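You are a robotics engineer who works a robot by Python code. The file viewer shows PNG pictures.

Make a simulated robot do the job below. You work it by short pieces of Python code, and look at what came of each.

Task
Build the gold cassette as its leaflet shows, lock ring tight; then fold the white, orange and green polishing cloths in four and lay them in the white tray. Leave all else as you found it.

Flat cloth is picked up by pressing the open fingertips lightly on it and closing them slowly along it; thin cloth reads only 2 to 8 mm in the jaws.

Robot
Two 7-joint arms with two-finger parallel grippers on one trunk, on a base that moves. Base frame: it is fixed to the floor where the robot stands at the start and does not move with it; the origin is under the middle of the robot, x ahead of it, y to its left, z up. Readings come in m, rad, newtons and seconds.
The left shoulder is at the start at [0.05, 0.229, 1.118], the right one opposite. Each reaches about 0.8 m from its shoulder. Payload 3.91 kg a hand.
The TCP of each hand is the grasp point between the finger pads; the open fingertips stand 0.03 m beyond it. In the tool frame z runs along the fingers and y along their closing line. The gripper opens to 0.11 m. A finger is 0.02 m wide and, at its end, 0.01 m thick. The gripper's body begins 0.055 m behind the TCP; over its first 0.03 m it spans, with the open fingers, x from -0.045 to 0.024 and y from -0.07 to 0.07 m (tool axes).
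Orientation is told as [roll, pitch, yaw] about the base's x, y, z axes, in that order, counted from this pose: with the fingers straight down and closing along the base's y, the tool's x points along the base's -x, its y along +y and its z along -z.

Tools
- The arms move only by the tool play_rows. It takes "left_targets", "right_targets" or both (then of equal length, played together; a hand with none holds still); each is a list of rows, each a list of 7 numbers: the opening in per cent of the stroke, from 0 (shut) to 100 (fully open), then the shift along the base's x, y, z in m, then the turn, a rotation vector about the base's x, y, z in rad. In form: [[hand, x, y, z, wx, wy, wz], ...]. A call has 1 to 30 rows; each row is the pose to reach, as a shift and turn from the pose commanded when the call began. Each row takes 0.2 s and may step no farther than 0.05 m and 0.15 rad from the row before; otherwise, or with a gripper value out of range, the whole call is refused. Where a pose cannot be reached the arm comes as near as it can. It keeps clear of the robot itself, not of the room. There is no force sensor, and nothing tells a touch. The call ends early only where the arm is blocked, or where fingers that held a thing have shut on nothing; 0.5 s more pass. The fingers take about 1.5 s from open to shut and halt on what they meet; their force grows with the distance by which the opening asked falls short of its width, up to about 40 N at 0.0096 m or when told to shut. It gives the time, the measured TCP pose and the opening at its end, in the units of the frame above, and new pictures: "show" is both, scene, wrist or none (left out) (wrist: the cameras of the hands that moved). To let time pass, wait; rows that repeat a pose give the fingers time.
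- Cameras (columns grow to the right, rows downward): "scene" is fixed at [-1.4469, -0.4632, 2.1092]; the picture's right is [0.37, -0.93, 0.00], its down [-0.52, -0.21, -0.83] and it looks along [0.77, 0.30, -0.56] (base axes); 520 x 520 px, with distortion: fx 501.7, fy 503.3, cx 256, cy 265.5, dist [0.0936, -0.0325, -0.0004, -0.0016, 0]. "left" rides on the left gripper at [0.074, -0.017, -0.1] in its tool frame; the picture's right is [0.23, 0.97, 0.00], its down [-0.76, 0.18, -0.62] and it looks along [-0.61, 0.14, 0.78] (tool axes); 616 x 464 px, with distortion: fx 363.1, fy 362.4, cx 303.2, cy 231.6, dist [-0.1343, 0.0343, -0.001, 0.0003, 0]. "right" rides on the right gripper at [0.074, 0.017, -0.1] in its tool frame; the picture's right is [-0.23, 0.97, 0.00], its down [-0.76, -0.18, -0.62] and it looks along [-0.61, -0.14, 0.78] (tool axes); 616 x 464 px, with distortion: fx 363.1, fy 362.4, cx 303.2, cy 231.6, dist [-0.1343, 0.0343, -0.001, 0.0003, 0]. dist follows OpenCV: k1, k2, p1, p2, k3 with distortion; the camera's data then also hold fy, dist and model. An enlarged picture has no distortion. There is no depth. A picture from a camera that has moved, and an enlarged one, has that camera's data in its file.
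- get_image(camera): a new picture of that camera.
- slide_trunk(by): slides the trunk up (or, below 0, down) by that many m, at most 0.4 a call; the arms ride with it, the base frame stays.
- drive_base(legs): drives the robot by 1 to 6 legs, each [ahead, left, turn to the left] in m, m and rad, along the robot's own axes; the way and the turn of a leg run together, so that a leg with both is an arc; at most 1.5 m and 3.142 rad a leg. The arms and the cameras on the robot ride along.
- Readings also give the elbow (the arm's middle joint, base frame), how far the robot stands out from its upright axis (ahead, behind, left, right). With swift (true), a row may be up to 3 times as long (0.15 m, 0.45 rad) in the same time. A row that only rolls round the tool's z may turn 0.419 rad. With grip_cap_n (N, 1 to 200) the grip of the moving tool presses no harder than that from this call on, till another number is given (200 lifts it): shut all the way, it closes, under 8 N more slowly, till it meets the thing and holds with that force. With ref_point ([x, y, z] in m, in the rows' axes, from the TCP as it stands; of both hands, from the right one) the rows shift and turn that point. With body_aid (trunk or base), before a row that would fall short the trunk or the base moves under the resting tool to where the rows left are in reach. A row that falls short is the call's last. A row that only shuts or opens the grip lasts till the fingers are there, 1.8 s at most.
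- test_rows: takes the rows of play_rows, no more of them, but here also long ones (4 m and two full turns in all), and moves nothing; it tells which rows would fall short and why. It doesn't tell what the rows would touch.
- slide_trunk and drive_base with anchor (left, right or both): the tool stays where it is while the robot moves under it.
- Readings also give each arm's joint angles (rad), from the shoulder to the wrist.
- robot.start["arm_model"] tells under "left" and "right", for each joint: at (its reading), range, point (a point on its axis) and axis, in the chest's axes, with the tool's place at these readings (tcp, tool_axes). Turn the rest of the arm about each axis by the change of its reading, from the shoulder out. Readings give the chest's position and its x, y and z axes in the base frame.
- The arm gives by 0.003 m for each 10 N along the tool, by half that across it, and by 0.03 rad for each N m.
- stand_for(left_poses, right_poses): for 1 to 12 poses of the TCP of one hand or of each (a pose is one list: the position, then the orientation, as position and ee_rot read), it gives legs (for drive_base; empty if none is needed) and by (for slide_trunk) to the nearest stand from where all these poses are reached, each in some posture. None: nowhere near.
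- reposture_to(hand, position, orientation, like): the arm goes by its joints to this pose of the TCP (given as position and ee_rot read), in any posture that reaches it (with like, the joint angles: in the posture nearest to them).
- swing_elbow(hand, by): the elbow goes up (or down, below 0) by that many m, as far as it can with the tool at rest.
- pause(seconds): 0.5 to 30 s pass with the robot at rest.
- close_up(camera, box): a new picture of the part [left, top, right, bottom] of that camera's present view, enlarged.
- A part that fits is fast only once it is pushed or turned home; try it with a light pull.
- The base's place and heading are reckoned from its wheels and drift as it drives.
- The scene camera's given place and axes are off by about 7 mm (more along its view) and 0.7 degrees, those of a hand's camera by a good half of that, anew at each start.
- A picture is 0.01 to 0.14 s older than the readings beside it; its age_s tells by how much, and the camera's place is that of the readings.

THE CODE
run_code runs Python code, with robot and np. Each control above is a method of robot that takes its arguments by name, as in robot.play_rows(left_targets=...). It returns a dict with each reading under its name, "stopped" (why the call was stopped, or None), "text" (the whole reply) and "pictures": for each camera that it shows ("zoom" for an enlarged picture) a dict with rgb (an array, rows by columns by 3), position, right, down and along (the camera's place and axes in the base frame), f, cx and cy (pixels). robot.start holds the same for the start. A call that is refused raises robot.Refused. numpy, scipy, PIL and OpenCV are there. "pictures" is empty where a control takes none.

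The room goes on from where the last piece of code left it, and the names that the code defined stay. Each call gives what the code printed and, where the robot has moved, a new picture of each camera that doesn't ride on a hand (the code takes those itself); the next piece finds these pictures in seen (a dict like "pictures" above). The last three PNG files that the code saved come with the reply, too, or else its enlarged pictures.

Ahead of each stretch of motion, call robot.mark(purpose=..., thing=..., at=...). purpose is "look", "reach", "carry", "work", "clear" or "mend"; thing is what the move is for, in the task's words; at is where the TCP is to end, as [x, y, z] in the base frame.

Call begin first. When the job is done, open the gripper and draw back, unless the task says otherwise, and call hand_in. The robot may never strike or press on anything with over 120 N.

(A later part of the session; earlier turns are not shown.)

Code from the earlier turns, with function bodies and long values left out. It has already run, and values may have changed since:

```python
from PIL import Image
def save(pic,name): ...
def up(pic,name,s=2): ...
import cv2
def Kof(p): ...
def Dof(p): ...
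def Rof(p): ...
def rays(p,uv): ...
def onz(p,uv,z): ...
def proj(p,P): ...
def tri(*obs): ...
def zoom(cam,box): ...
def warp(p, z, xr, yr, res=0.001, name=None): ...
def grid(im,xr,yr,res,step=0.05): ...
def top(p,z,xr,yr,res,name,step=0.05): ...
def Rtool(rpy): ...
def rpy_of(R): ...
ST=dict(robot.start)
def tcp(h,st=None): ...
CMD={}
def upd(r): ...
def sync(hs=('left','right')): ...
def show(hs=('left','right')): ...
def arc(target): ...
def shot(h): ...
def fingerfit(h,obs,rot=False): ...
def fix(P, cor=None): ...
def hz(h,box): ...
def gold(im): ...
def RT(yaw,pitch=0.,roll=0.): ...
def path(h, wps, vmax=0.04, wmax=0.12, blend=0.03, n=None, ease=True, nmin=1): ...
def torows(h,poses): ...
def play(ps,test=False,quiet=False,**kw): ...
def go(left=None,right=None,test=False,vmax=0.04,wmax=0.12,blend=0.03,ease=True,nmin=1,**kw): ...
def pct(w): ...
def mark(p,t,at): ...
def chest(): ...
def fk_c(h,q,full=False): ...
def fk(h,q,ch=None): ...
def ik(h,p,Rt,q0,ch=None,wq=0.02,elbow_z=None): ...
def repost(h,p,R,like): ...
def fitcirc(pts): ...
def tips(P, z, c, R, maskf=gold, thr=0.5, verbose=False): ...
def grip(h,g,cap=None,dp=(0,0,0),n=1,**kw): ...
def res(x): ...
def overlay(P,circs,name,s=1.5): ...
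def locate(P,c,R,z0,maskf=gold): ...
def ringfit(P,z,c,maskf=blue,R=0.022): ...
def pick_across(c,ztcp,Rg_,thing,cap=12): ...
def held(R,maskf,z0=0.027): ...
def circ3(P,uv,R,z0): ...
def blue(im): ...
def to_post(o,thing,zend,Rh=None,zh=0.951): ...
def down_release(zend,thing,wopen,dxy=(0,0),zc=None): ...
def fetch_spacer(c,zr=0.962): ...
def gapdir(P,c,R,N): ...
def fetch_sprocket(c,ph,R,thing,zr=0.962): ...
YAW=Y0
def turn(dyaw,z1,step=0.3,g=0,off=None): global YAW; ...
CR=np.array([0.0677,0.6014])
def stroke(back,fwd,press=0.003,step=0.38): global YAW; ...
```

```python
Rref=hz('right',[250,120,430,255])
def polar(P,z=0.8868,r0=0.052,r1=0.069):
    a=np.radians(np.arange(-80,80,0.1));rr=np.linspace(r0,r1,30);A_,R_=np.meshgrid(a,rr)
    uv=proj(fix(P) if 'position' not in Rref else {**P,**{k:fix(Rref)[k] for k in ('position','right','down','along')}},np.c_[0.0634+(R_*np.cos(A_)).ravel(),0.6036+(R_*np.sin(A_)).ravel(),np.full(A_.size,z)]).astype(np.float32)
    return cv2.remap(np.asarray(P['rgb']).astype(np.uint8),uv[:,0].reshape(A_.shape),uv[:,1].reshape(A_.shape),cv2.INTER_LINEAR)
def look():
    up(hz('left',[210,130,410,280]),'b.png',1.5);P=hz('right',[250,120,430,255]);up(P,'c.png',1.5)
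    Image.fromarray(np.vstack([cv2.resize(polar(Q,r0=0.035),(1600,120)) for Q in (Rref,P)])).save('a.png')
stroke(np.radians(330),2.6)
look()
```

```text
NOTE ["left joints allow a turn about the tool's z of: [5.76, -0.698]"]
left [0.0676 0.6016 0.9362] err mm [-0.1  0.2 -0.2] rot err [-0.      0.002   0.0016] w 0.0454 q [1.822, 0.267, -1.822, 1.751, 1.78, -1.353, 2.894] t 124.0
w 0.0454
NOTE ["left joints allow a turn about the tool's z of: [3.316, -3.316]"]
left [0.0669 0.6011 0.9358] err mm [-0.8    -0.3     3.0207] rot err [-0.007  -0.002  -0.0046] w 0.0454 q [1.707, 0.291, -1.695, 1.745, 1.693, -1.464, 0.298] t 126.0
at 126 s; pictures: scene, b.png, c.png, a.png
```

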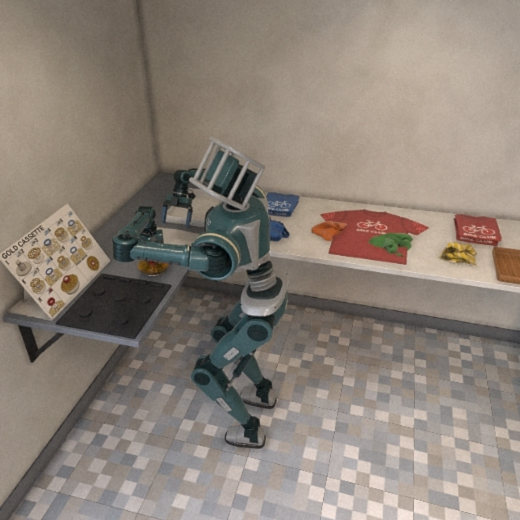

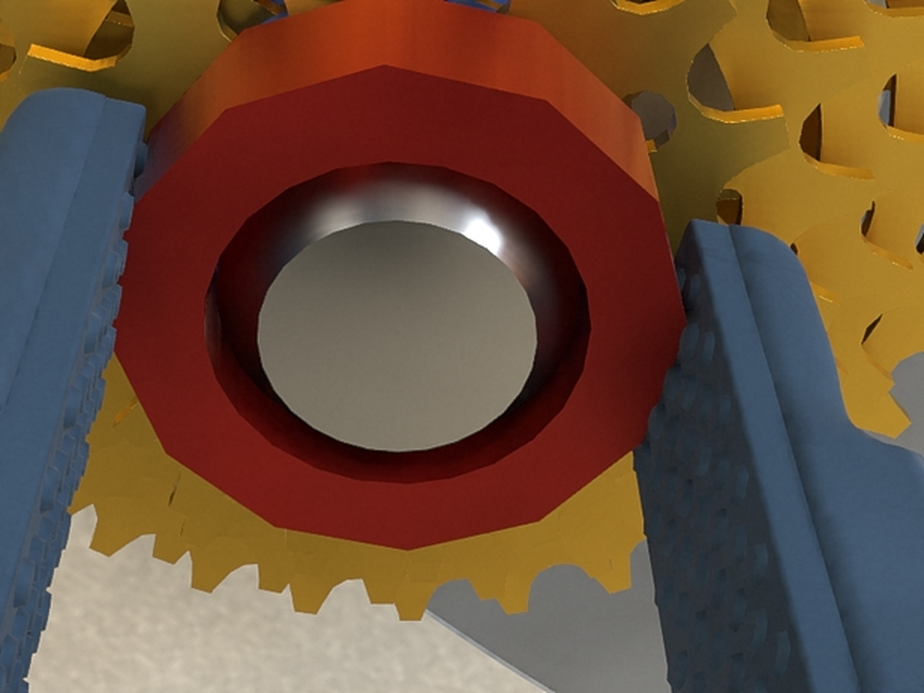

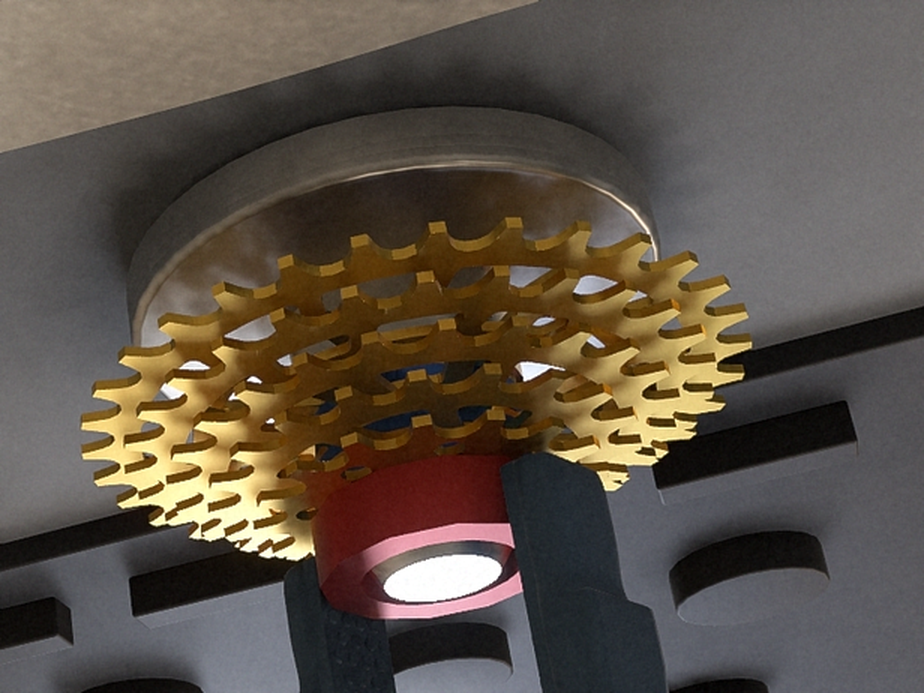

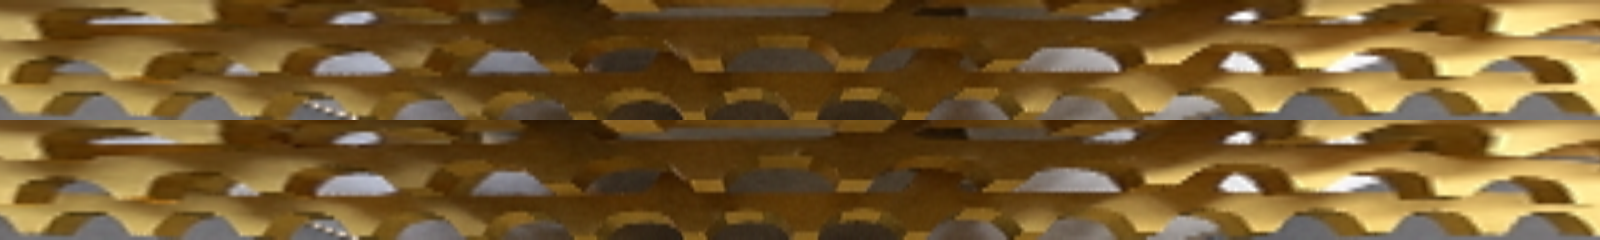

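```python
oR_=np.array([0,0,0.02])
turn(-1.5,0.9322,step=0.25)
look()
```

```text
NOTE ["left joints allow a turn about the tool's z of: [1.745, -4.189]"]
left [0.0674 0.6019 0.9352] err mm [-0.3  0.5  3. ] rot err [-0.0087  0.0035 -0.0036] w 0.0454 q [1.676, 0.29, -1.663, 1.74, 1.669, -1.497, -1.199] t 127.5
at 128 s; pictures: scene, b.png, c.png, a.png
```

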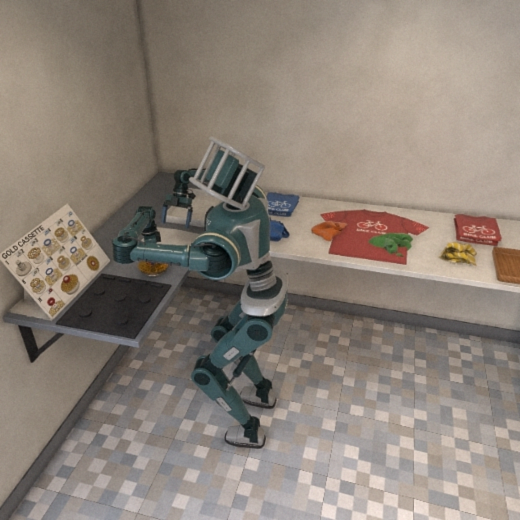

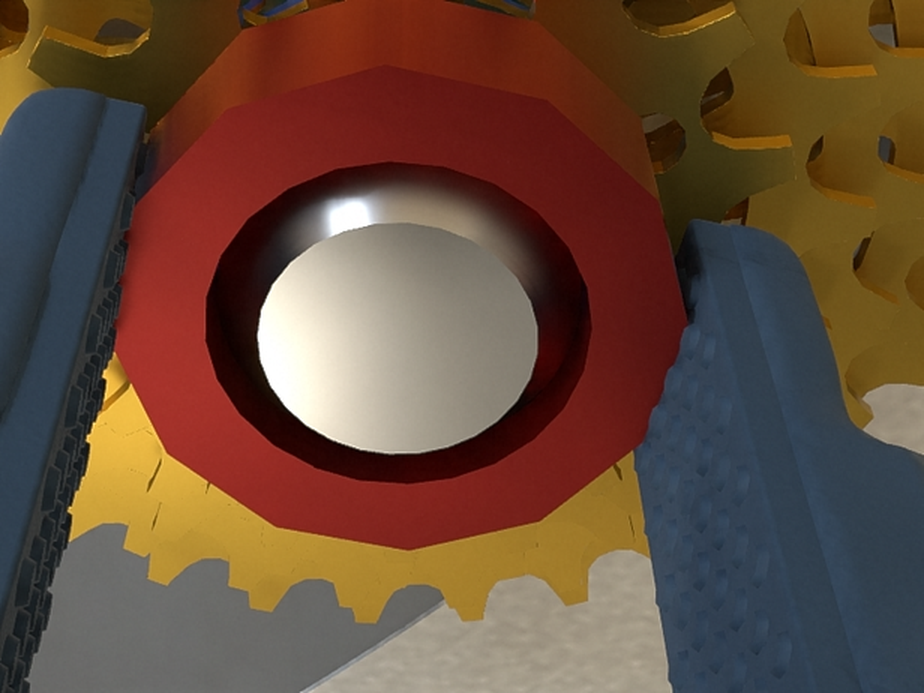

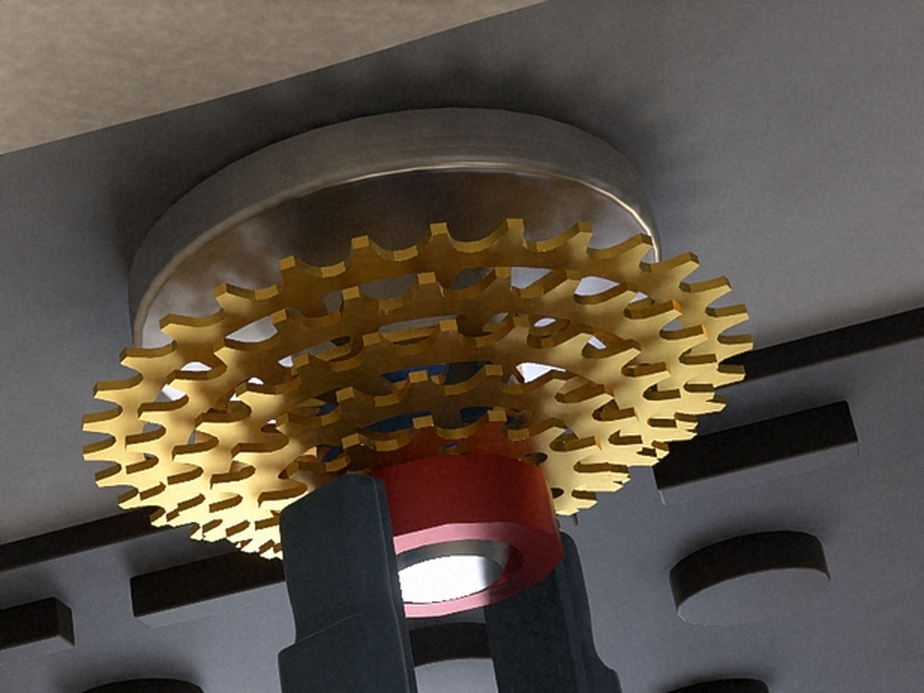

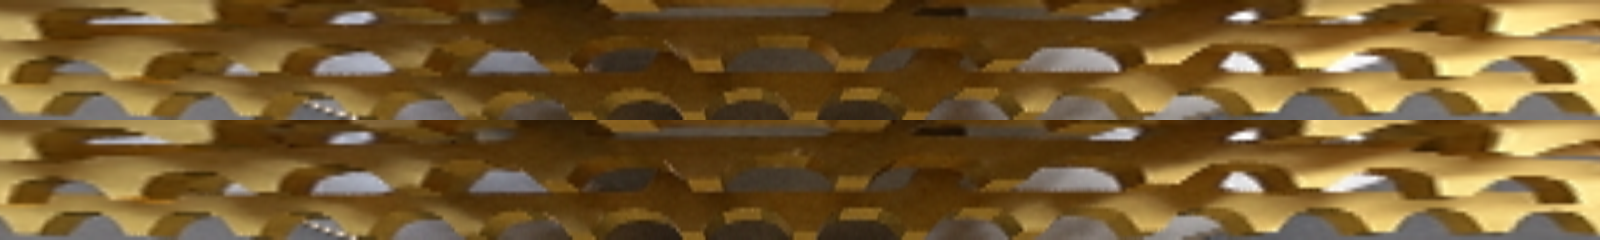

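```python
turn(-1.66,0.9315,step=0.24)
look()
```

```text
NOTE ["left joints allow a turn about the tool's z of: [0.0, -6.283]"]
left [0.0684 0.6013 0.9349] err mm [ 0.7 -0.1  3.4] rot err [-0.0015  0.0026 -0.0036] w 0.0454 q [1.637, 0.29, -1.621, 1.745, 1.63, -1.532, -2.848] t 129.5
at 129 s; pictures: scene, b.png, c.png, a.png
```

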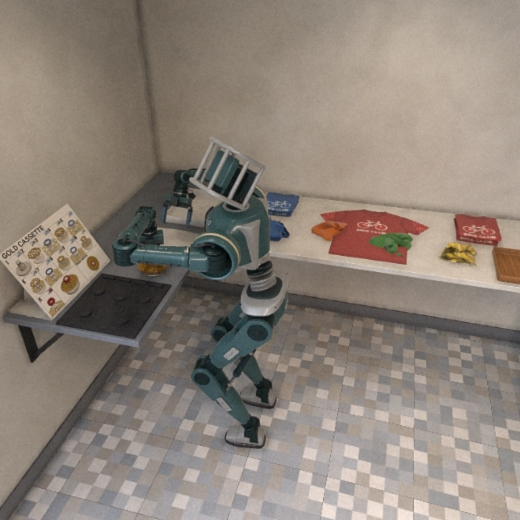

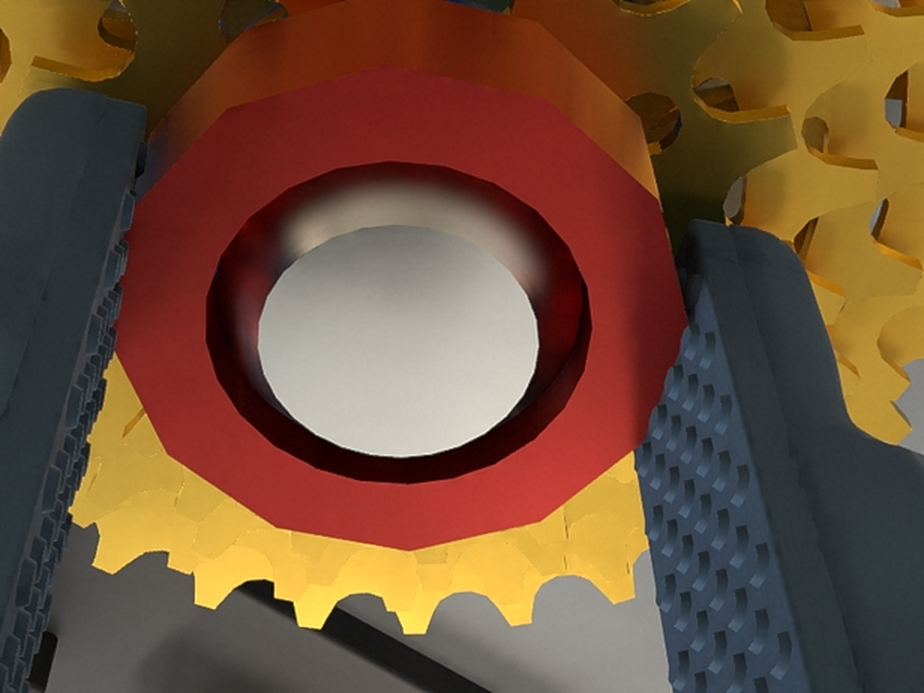

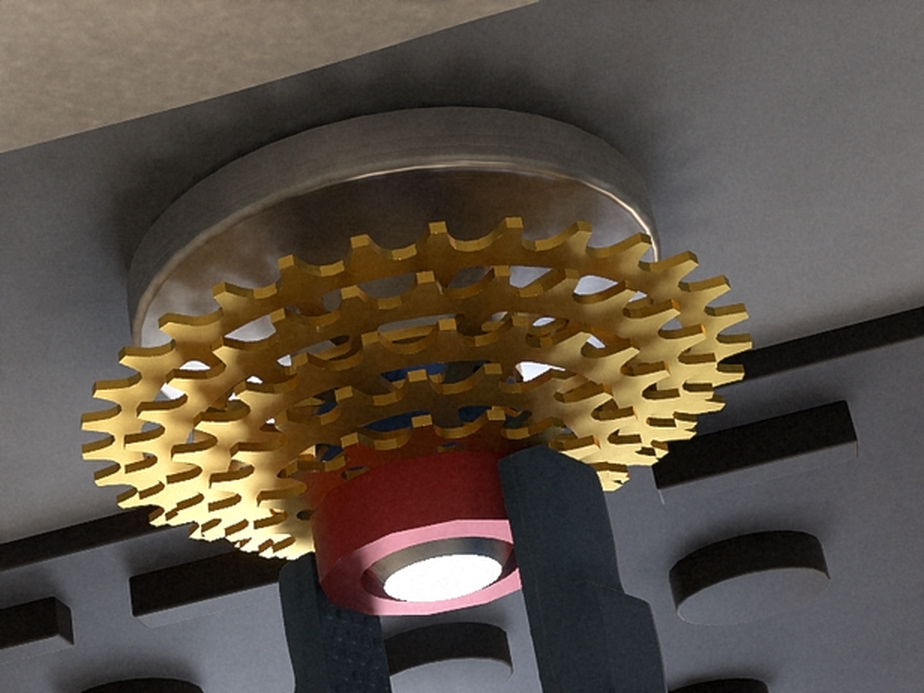

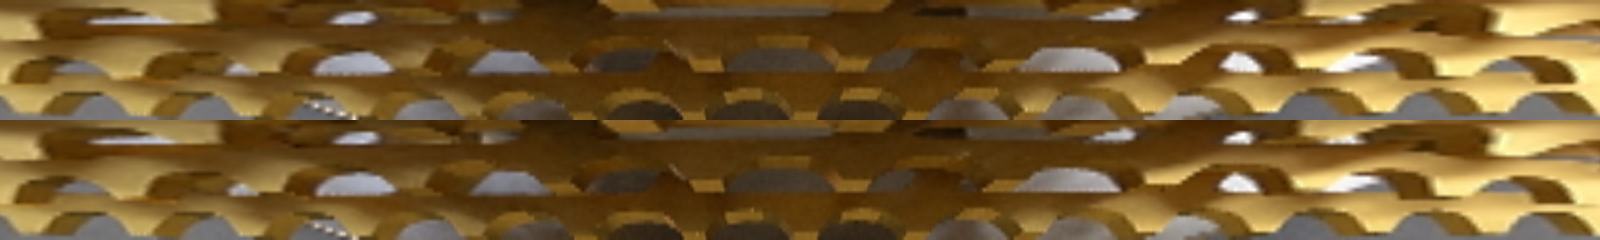

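```python
stroke(np.radians(330),2.0,press=0.004,step=0.25)
look()
```

```text
NOTE ["left joints allow a turn about the tool's z of: [5.76, -0.698]"]
left [0.0679 0.6014 0.935 ] err mm [0.2 0.  0.1] rot err [0.002 0.    0.   ] w 0.0454 q [1.822, 0.267, -1.829, 1.752, 1.778, -1.344, 2.892] t 134.0
w 0.0454
Traceback (most recent call last):
  File "code55", line 2, in <module>
    stroke(np.radians(330),2.0,press=0.004,step=0.25)
    ~~~~~~^^^^^^^^^^^^^^^^^^^^^^^^^^^^^^^^^^^^^^^^^^^
  File "code50", line 17, in stroke
    play({'left':ps})
    ~~~~^^^^^^^^^^^^^
  File "code12", line 38, in play
    r=robot.play_rows(**{h+'_targets':torows(h,p[a:a+30]) for h,p in ps.items()},**kw); upd(r); LOG.append(r['text'])
Refused: row 1 steps farther than a row can; nothing moved
at 134 s; pictures: scene
```

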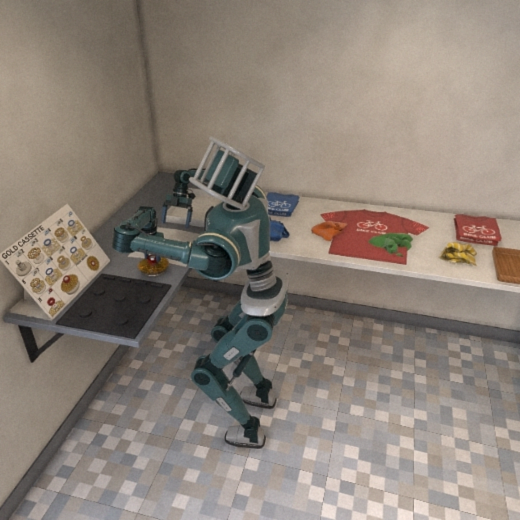

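```python
YAW+=2.0;print(YAW,rpy_of(CMD['left'][1]))
turn(-2.0,0.9305,step=0.25)
look()
```

```text
3.159173063162574 [ 0.     0.    -3.124]
NOTE ["left joints allow a turn about the tool's z of: [3.84, -2.094]"]
left [0.0669 0.6009 0.9345] err mm [-0.8 -0.5  4. ] rot err [-0.002  -0.0046  0.0048] w 0.0454 q [1.737, 0.288, -1.737, 1.751, 1.712, -1.422, 0.908] t 136.0
at 136 s; pictures: scene, b.png, c.png, a.png
```

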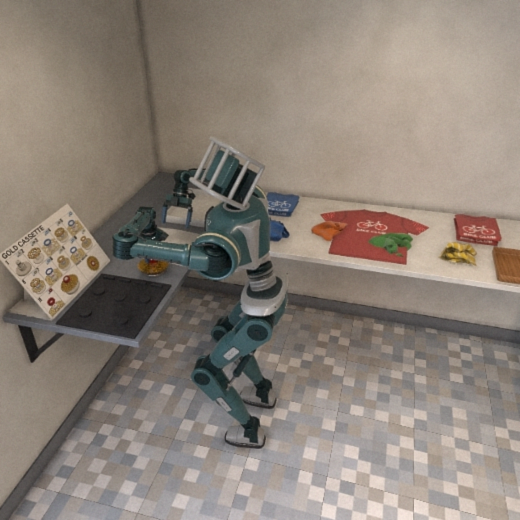

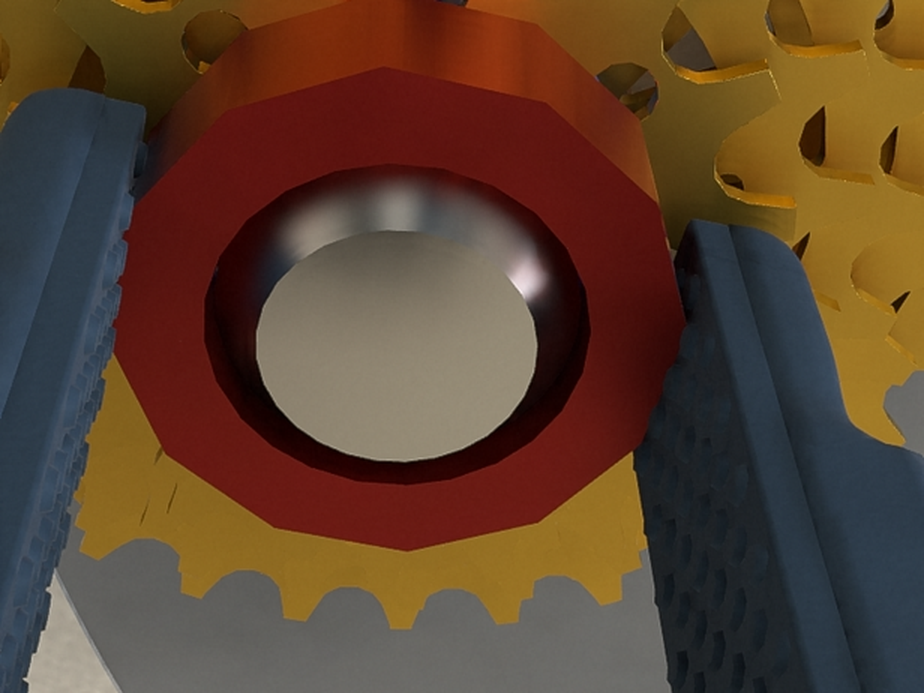

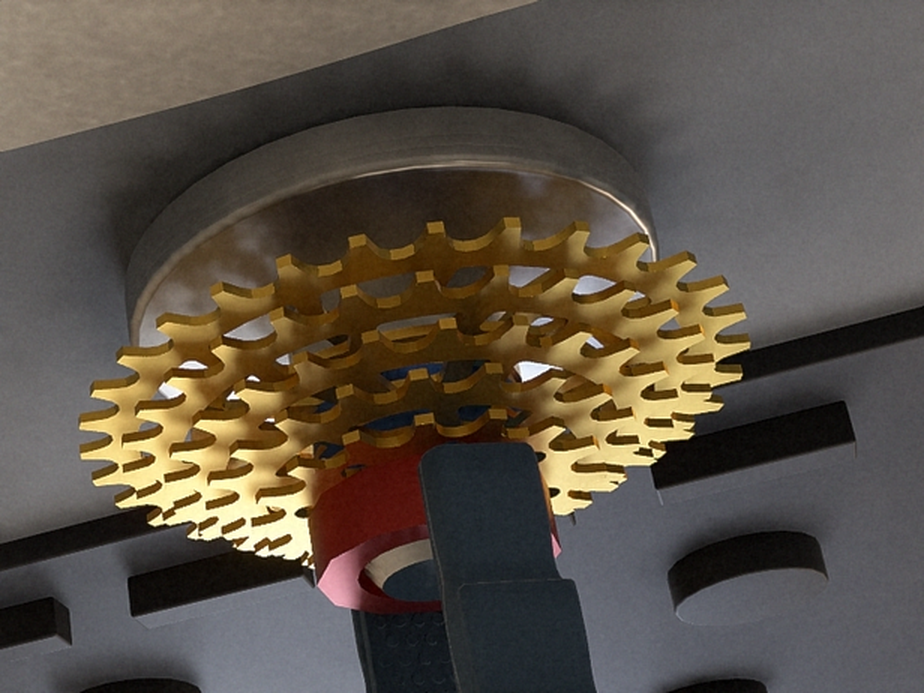

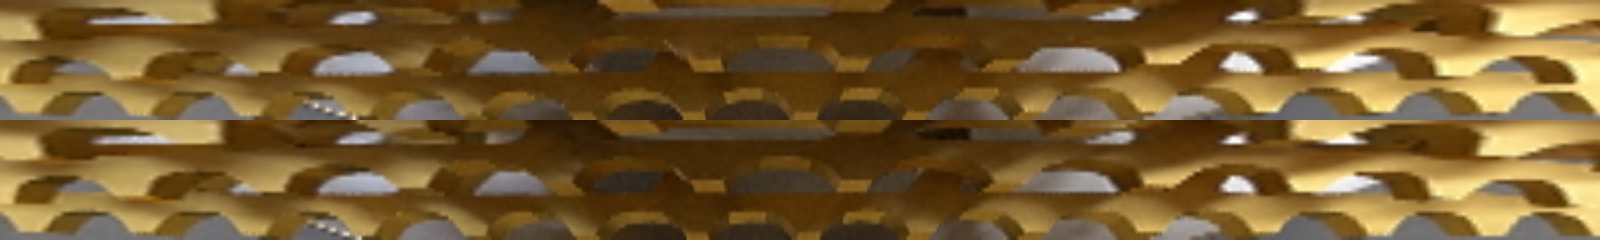

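```python
turn(-0.6,0.9270,step=0.12)
look()
```

```text
NOTE ["left joints allow a turn about the tool's z of: [3.316, -3.142]"]
left [0.0668 0.6011 0.9343] err mm [-0.9 -0.3  7.3] rot err [-0.0034 -0.0022  0.0208] w 0.0454 q [1.717, 0.288, -1.716, 1.745, 1.696, -1.445, 0.323] t 137.4
at 137 s; pictures: scene, b.png, c.png, a.png
```

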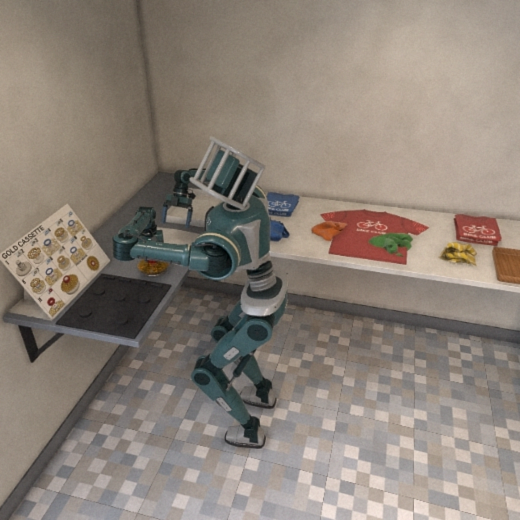

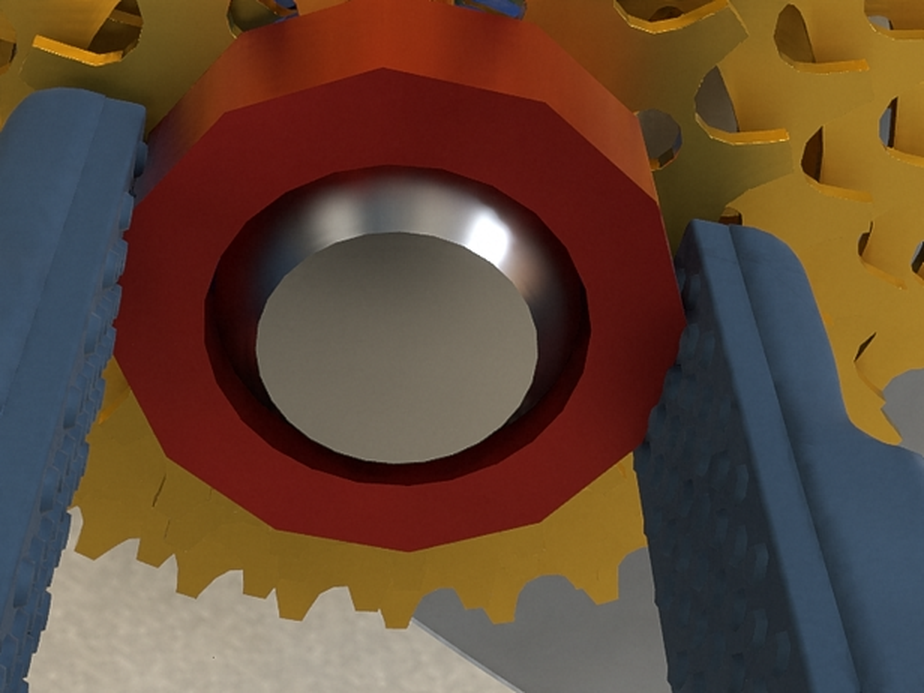

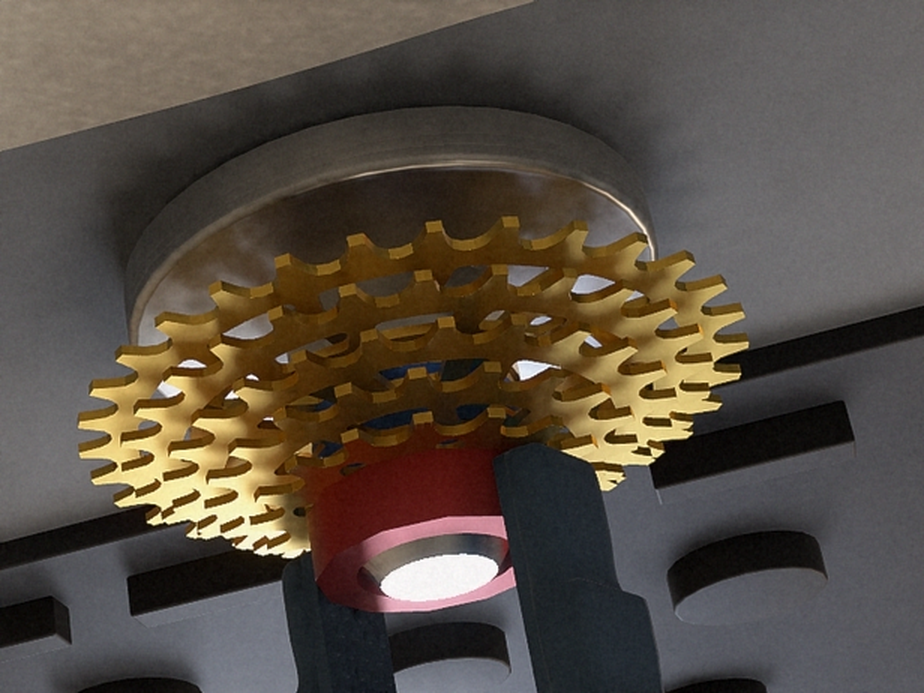

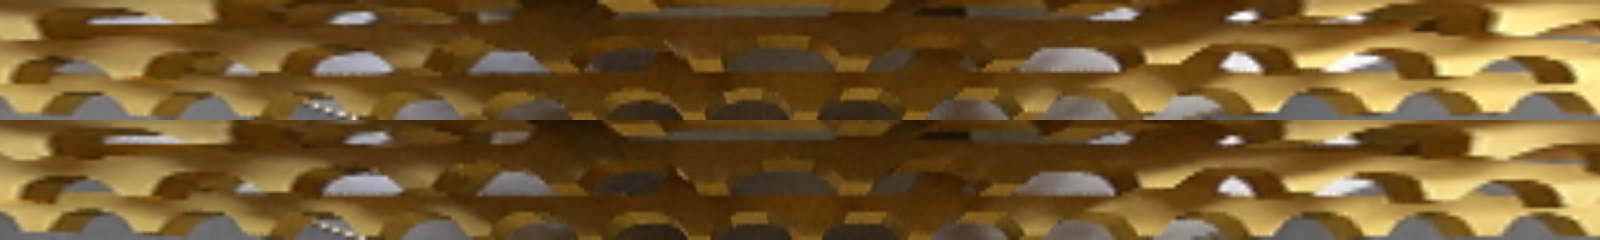

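```python
turn(-0.2,0.9250,step=0.05)
look()
```

```text
NOTE ["left joints allow a turn about the tool's z of: [2.967, -3.491]"]
left [0.0668 0.6012 0.9341] err mm [-0.9 -0.2  9.1] rot err [-0.0024 -0.002   0.0268] w 0.0455 q [1.707, 0.29, -1.705, 1.745, 1.688, -1.454, 0.131] t 138.4
at 138 s; pictures: scene, b.png, c.png, a.png
```

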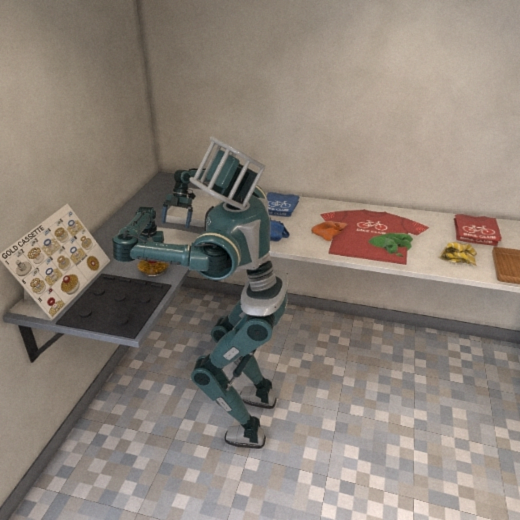

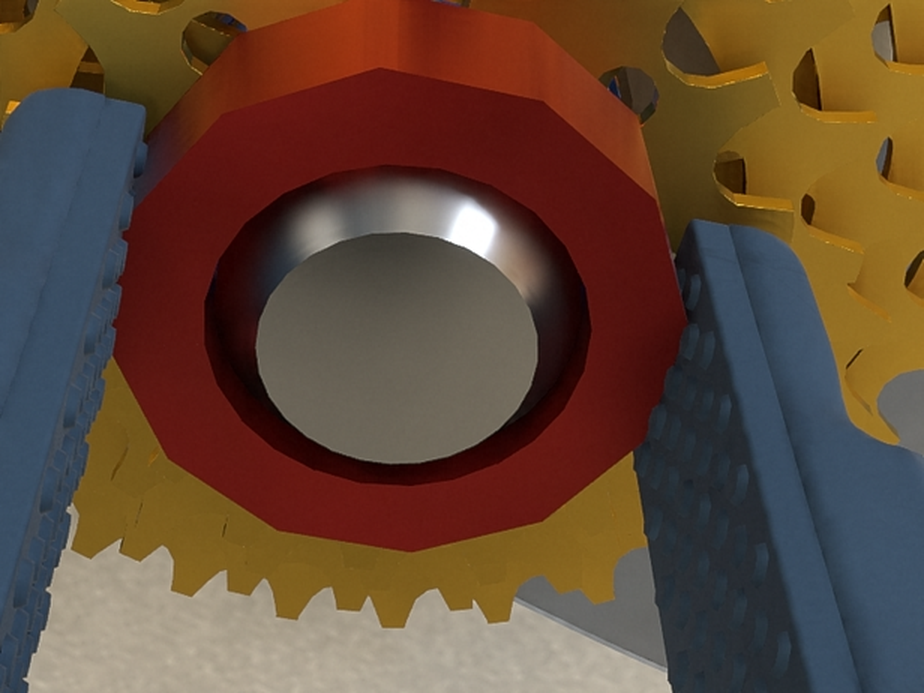

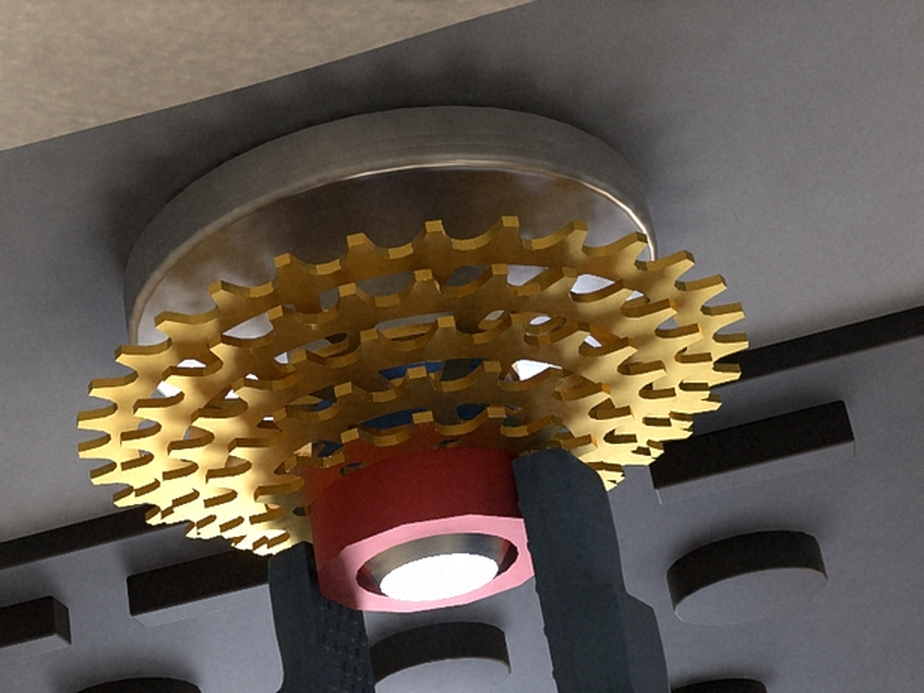

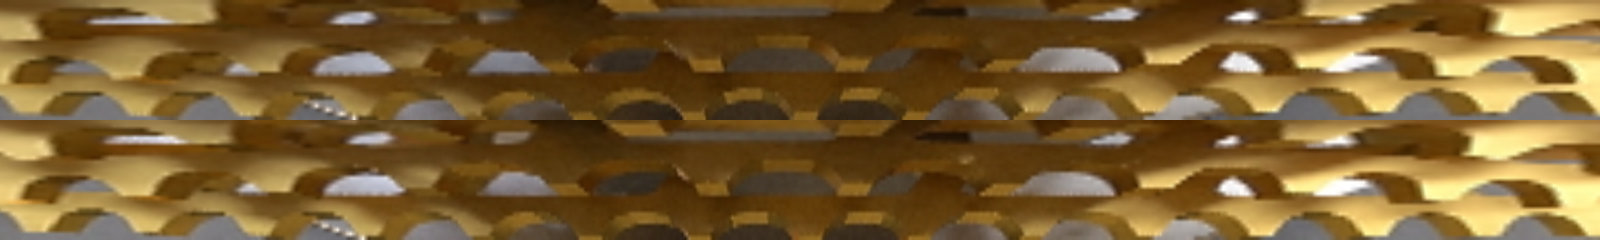

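```python
turn(-0.22,0.9245,step=0.055)
look()
```

```text
NOTE ["left joints allow a turn about the tool's z of: [2.793, -3.142]"]
left [0.0676 0.6014 0.9337] err mm [-0.1  0.   9.2] rot err [-0.0046 -0.0028  0.0348] w 0.0456 q [1.695, 0.29, -1.693, 1.744, 1.681, -1.464, -0.082] t 139.4
at 139 s; pictures: scene, b.png, c.png, a.png
```

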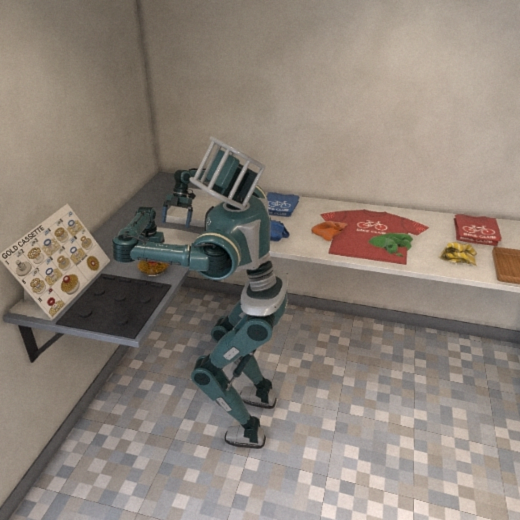

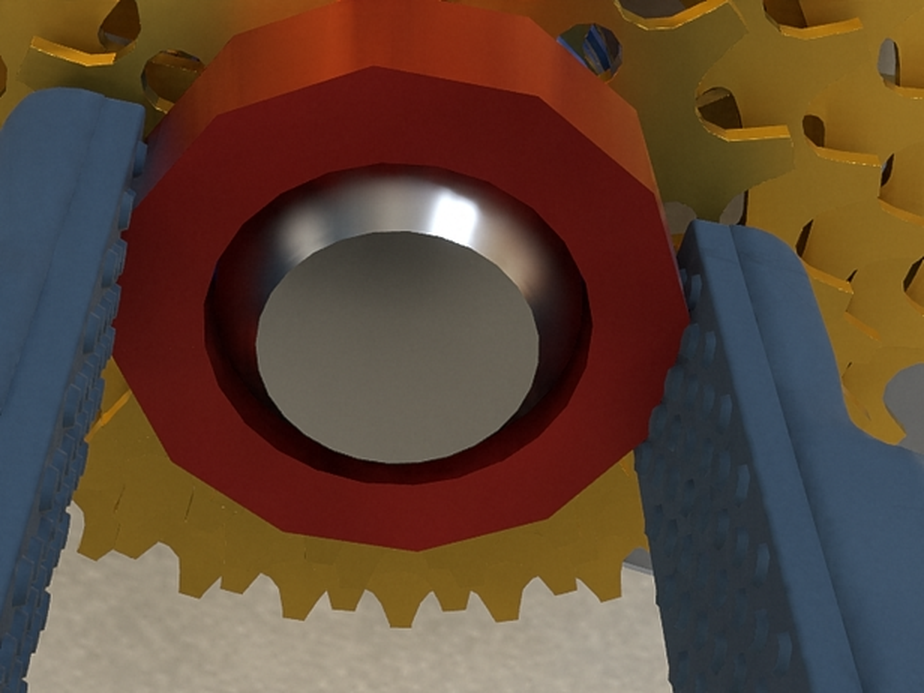

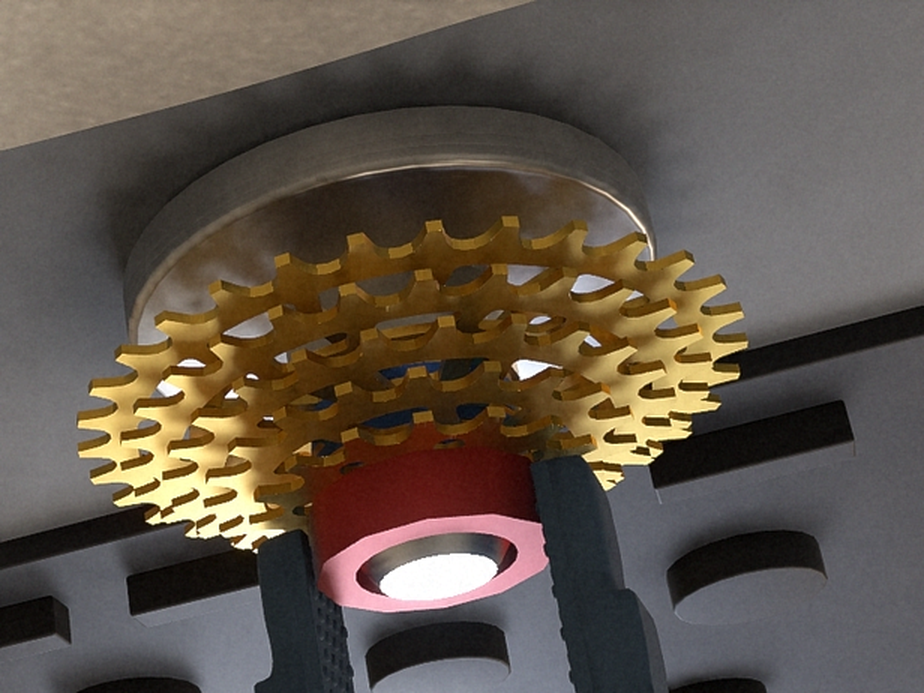

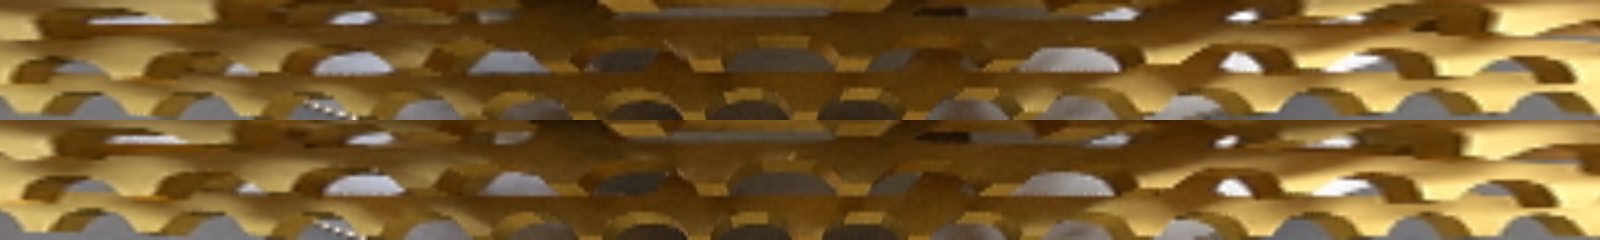

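```python
turn(-0.2,0.9240,step=0.05)
look()
```

```text
NOTE ["left joints allow a turn about the tool's z of: [2.618, -3.316]"]
left [0.0676 0.6014 0.932 ] err mm [-0.1  0.   8. ] rot err [ 0.0027 -0.0051  0.0218] w 0.0463 q [1.7, 0.291, -1.702, 1.752, 1.676, -1.452, -0.288] t 140.5
at 141 s; pictures: scene, b.png, c.png, a.png
```

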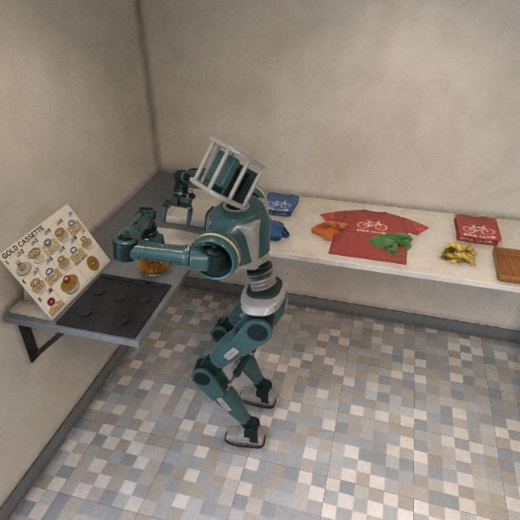

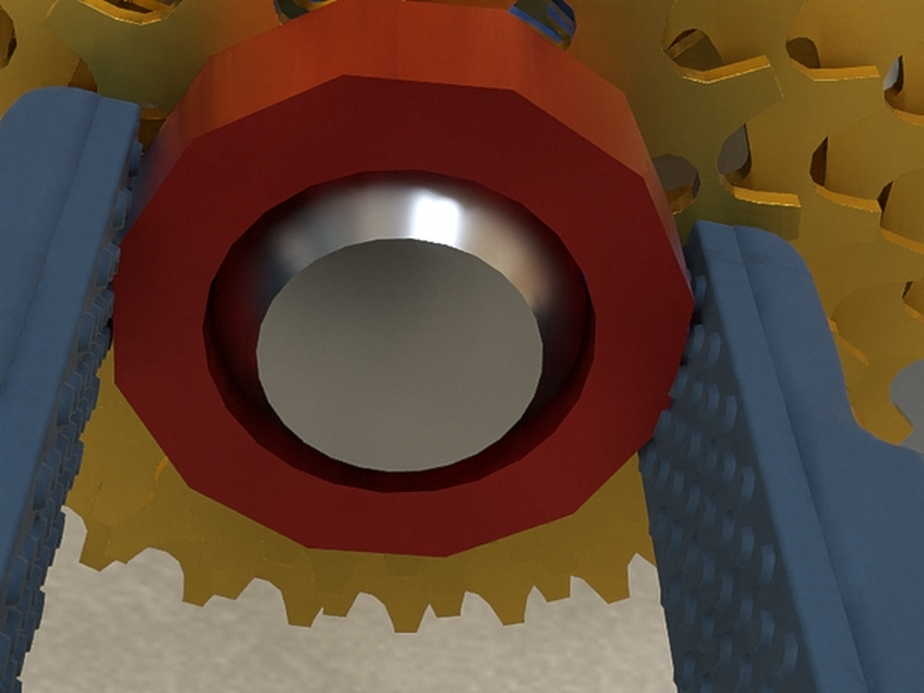

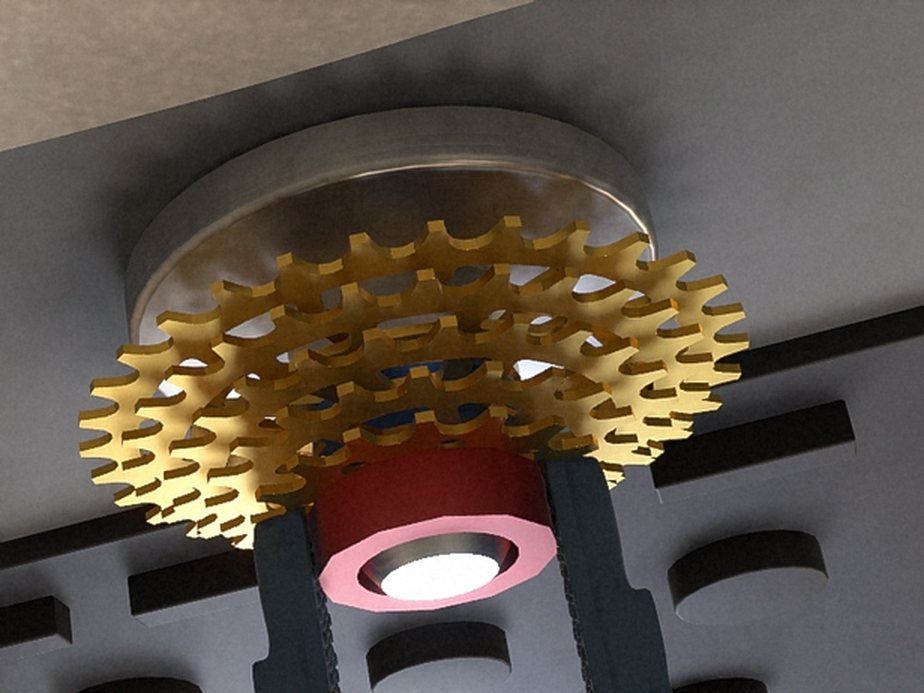

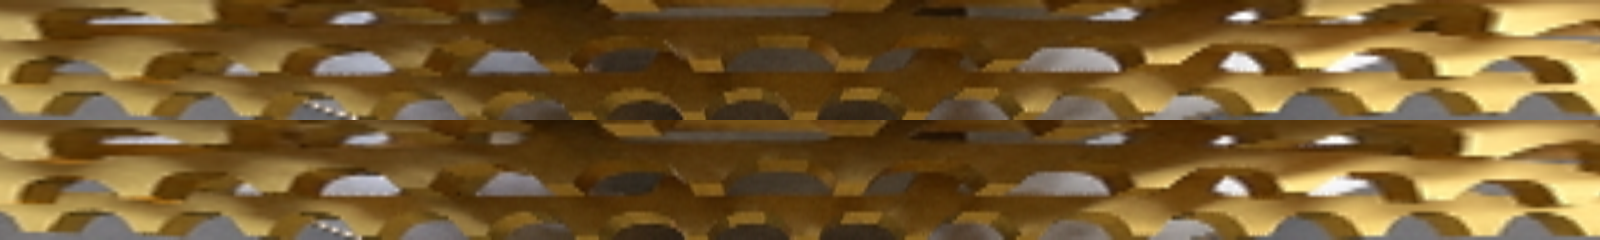

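```python
Rn=RT(YAW+0.02)
play({'left':[(np.array([*CR,0.929]),Rn,0),(np.array([*CR,0.9345]),Rn,0)]})
up(hz('right',[250,120,430,255]),'c.png',1.5)
mark('clear','red lock ring',(*CR,0.935))
grip('left',pct(0.066))
up(hz('left',[210,130,410,280]),'b.png',1.5)
Sx=zoom('scene',[255,170,450,290]);up(Sx,'a.png',2)
```

```text
NOTE ["left joints allow a turn about the tool's z of: [2.618, -3.316]"]
left [0.0677 0.6014 0.932 ] err mm [ 0.   0.  -2.5] rot err [ 0.004  -0.0012  0.0008] w 0.0463 q [1.702, 0.291, -1.7, 1.758, 1.674, -1.456, -0.284] t 141.9
NOTE ["left joints allow a turn about the tool's z of: [2.618, -3.316]"]
left [0.0675 0.6014 0.9342] err mm [-0.2  0.  -0.3] rot err [ 0.004  -0.0012  0.0008] w 0.0663 q [1.703, 0.291, -1.696, 1.754, 1.677, -1.459, -0.288] t 143.3
at 143 s; pictures: scene, c.png, b.png, a.png
```

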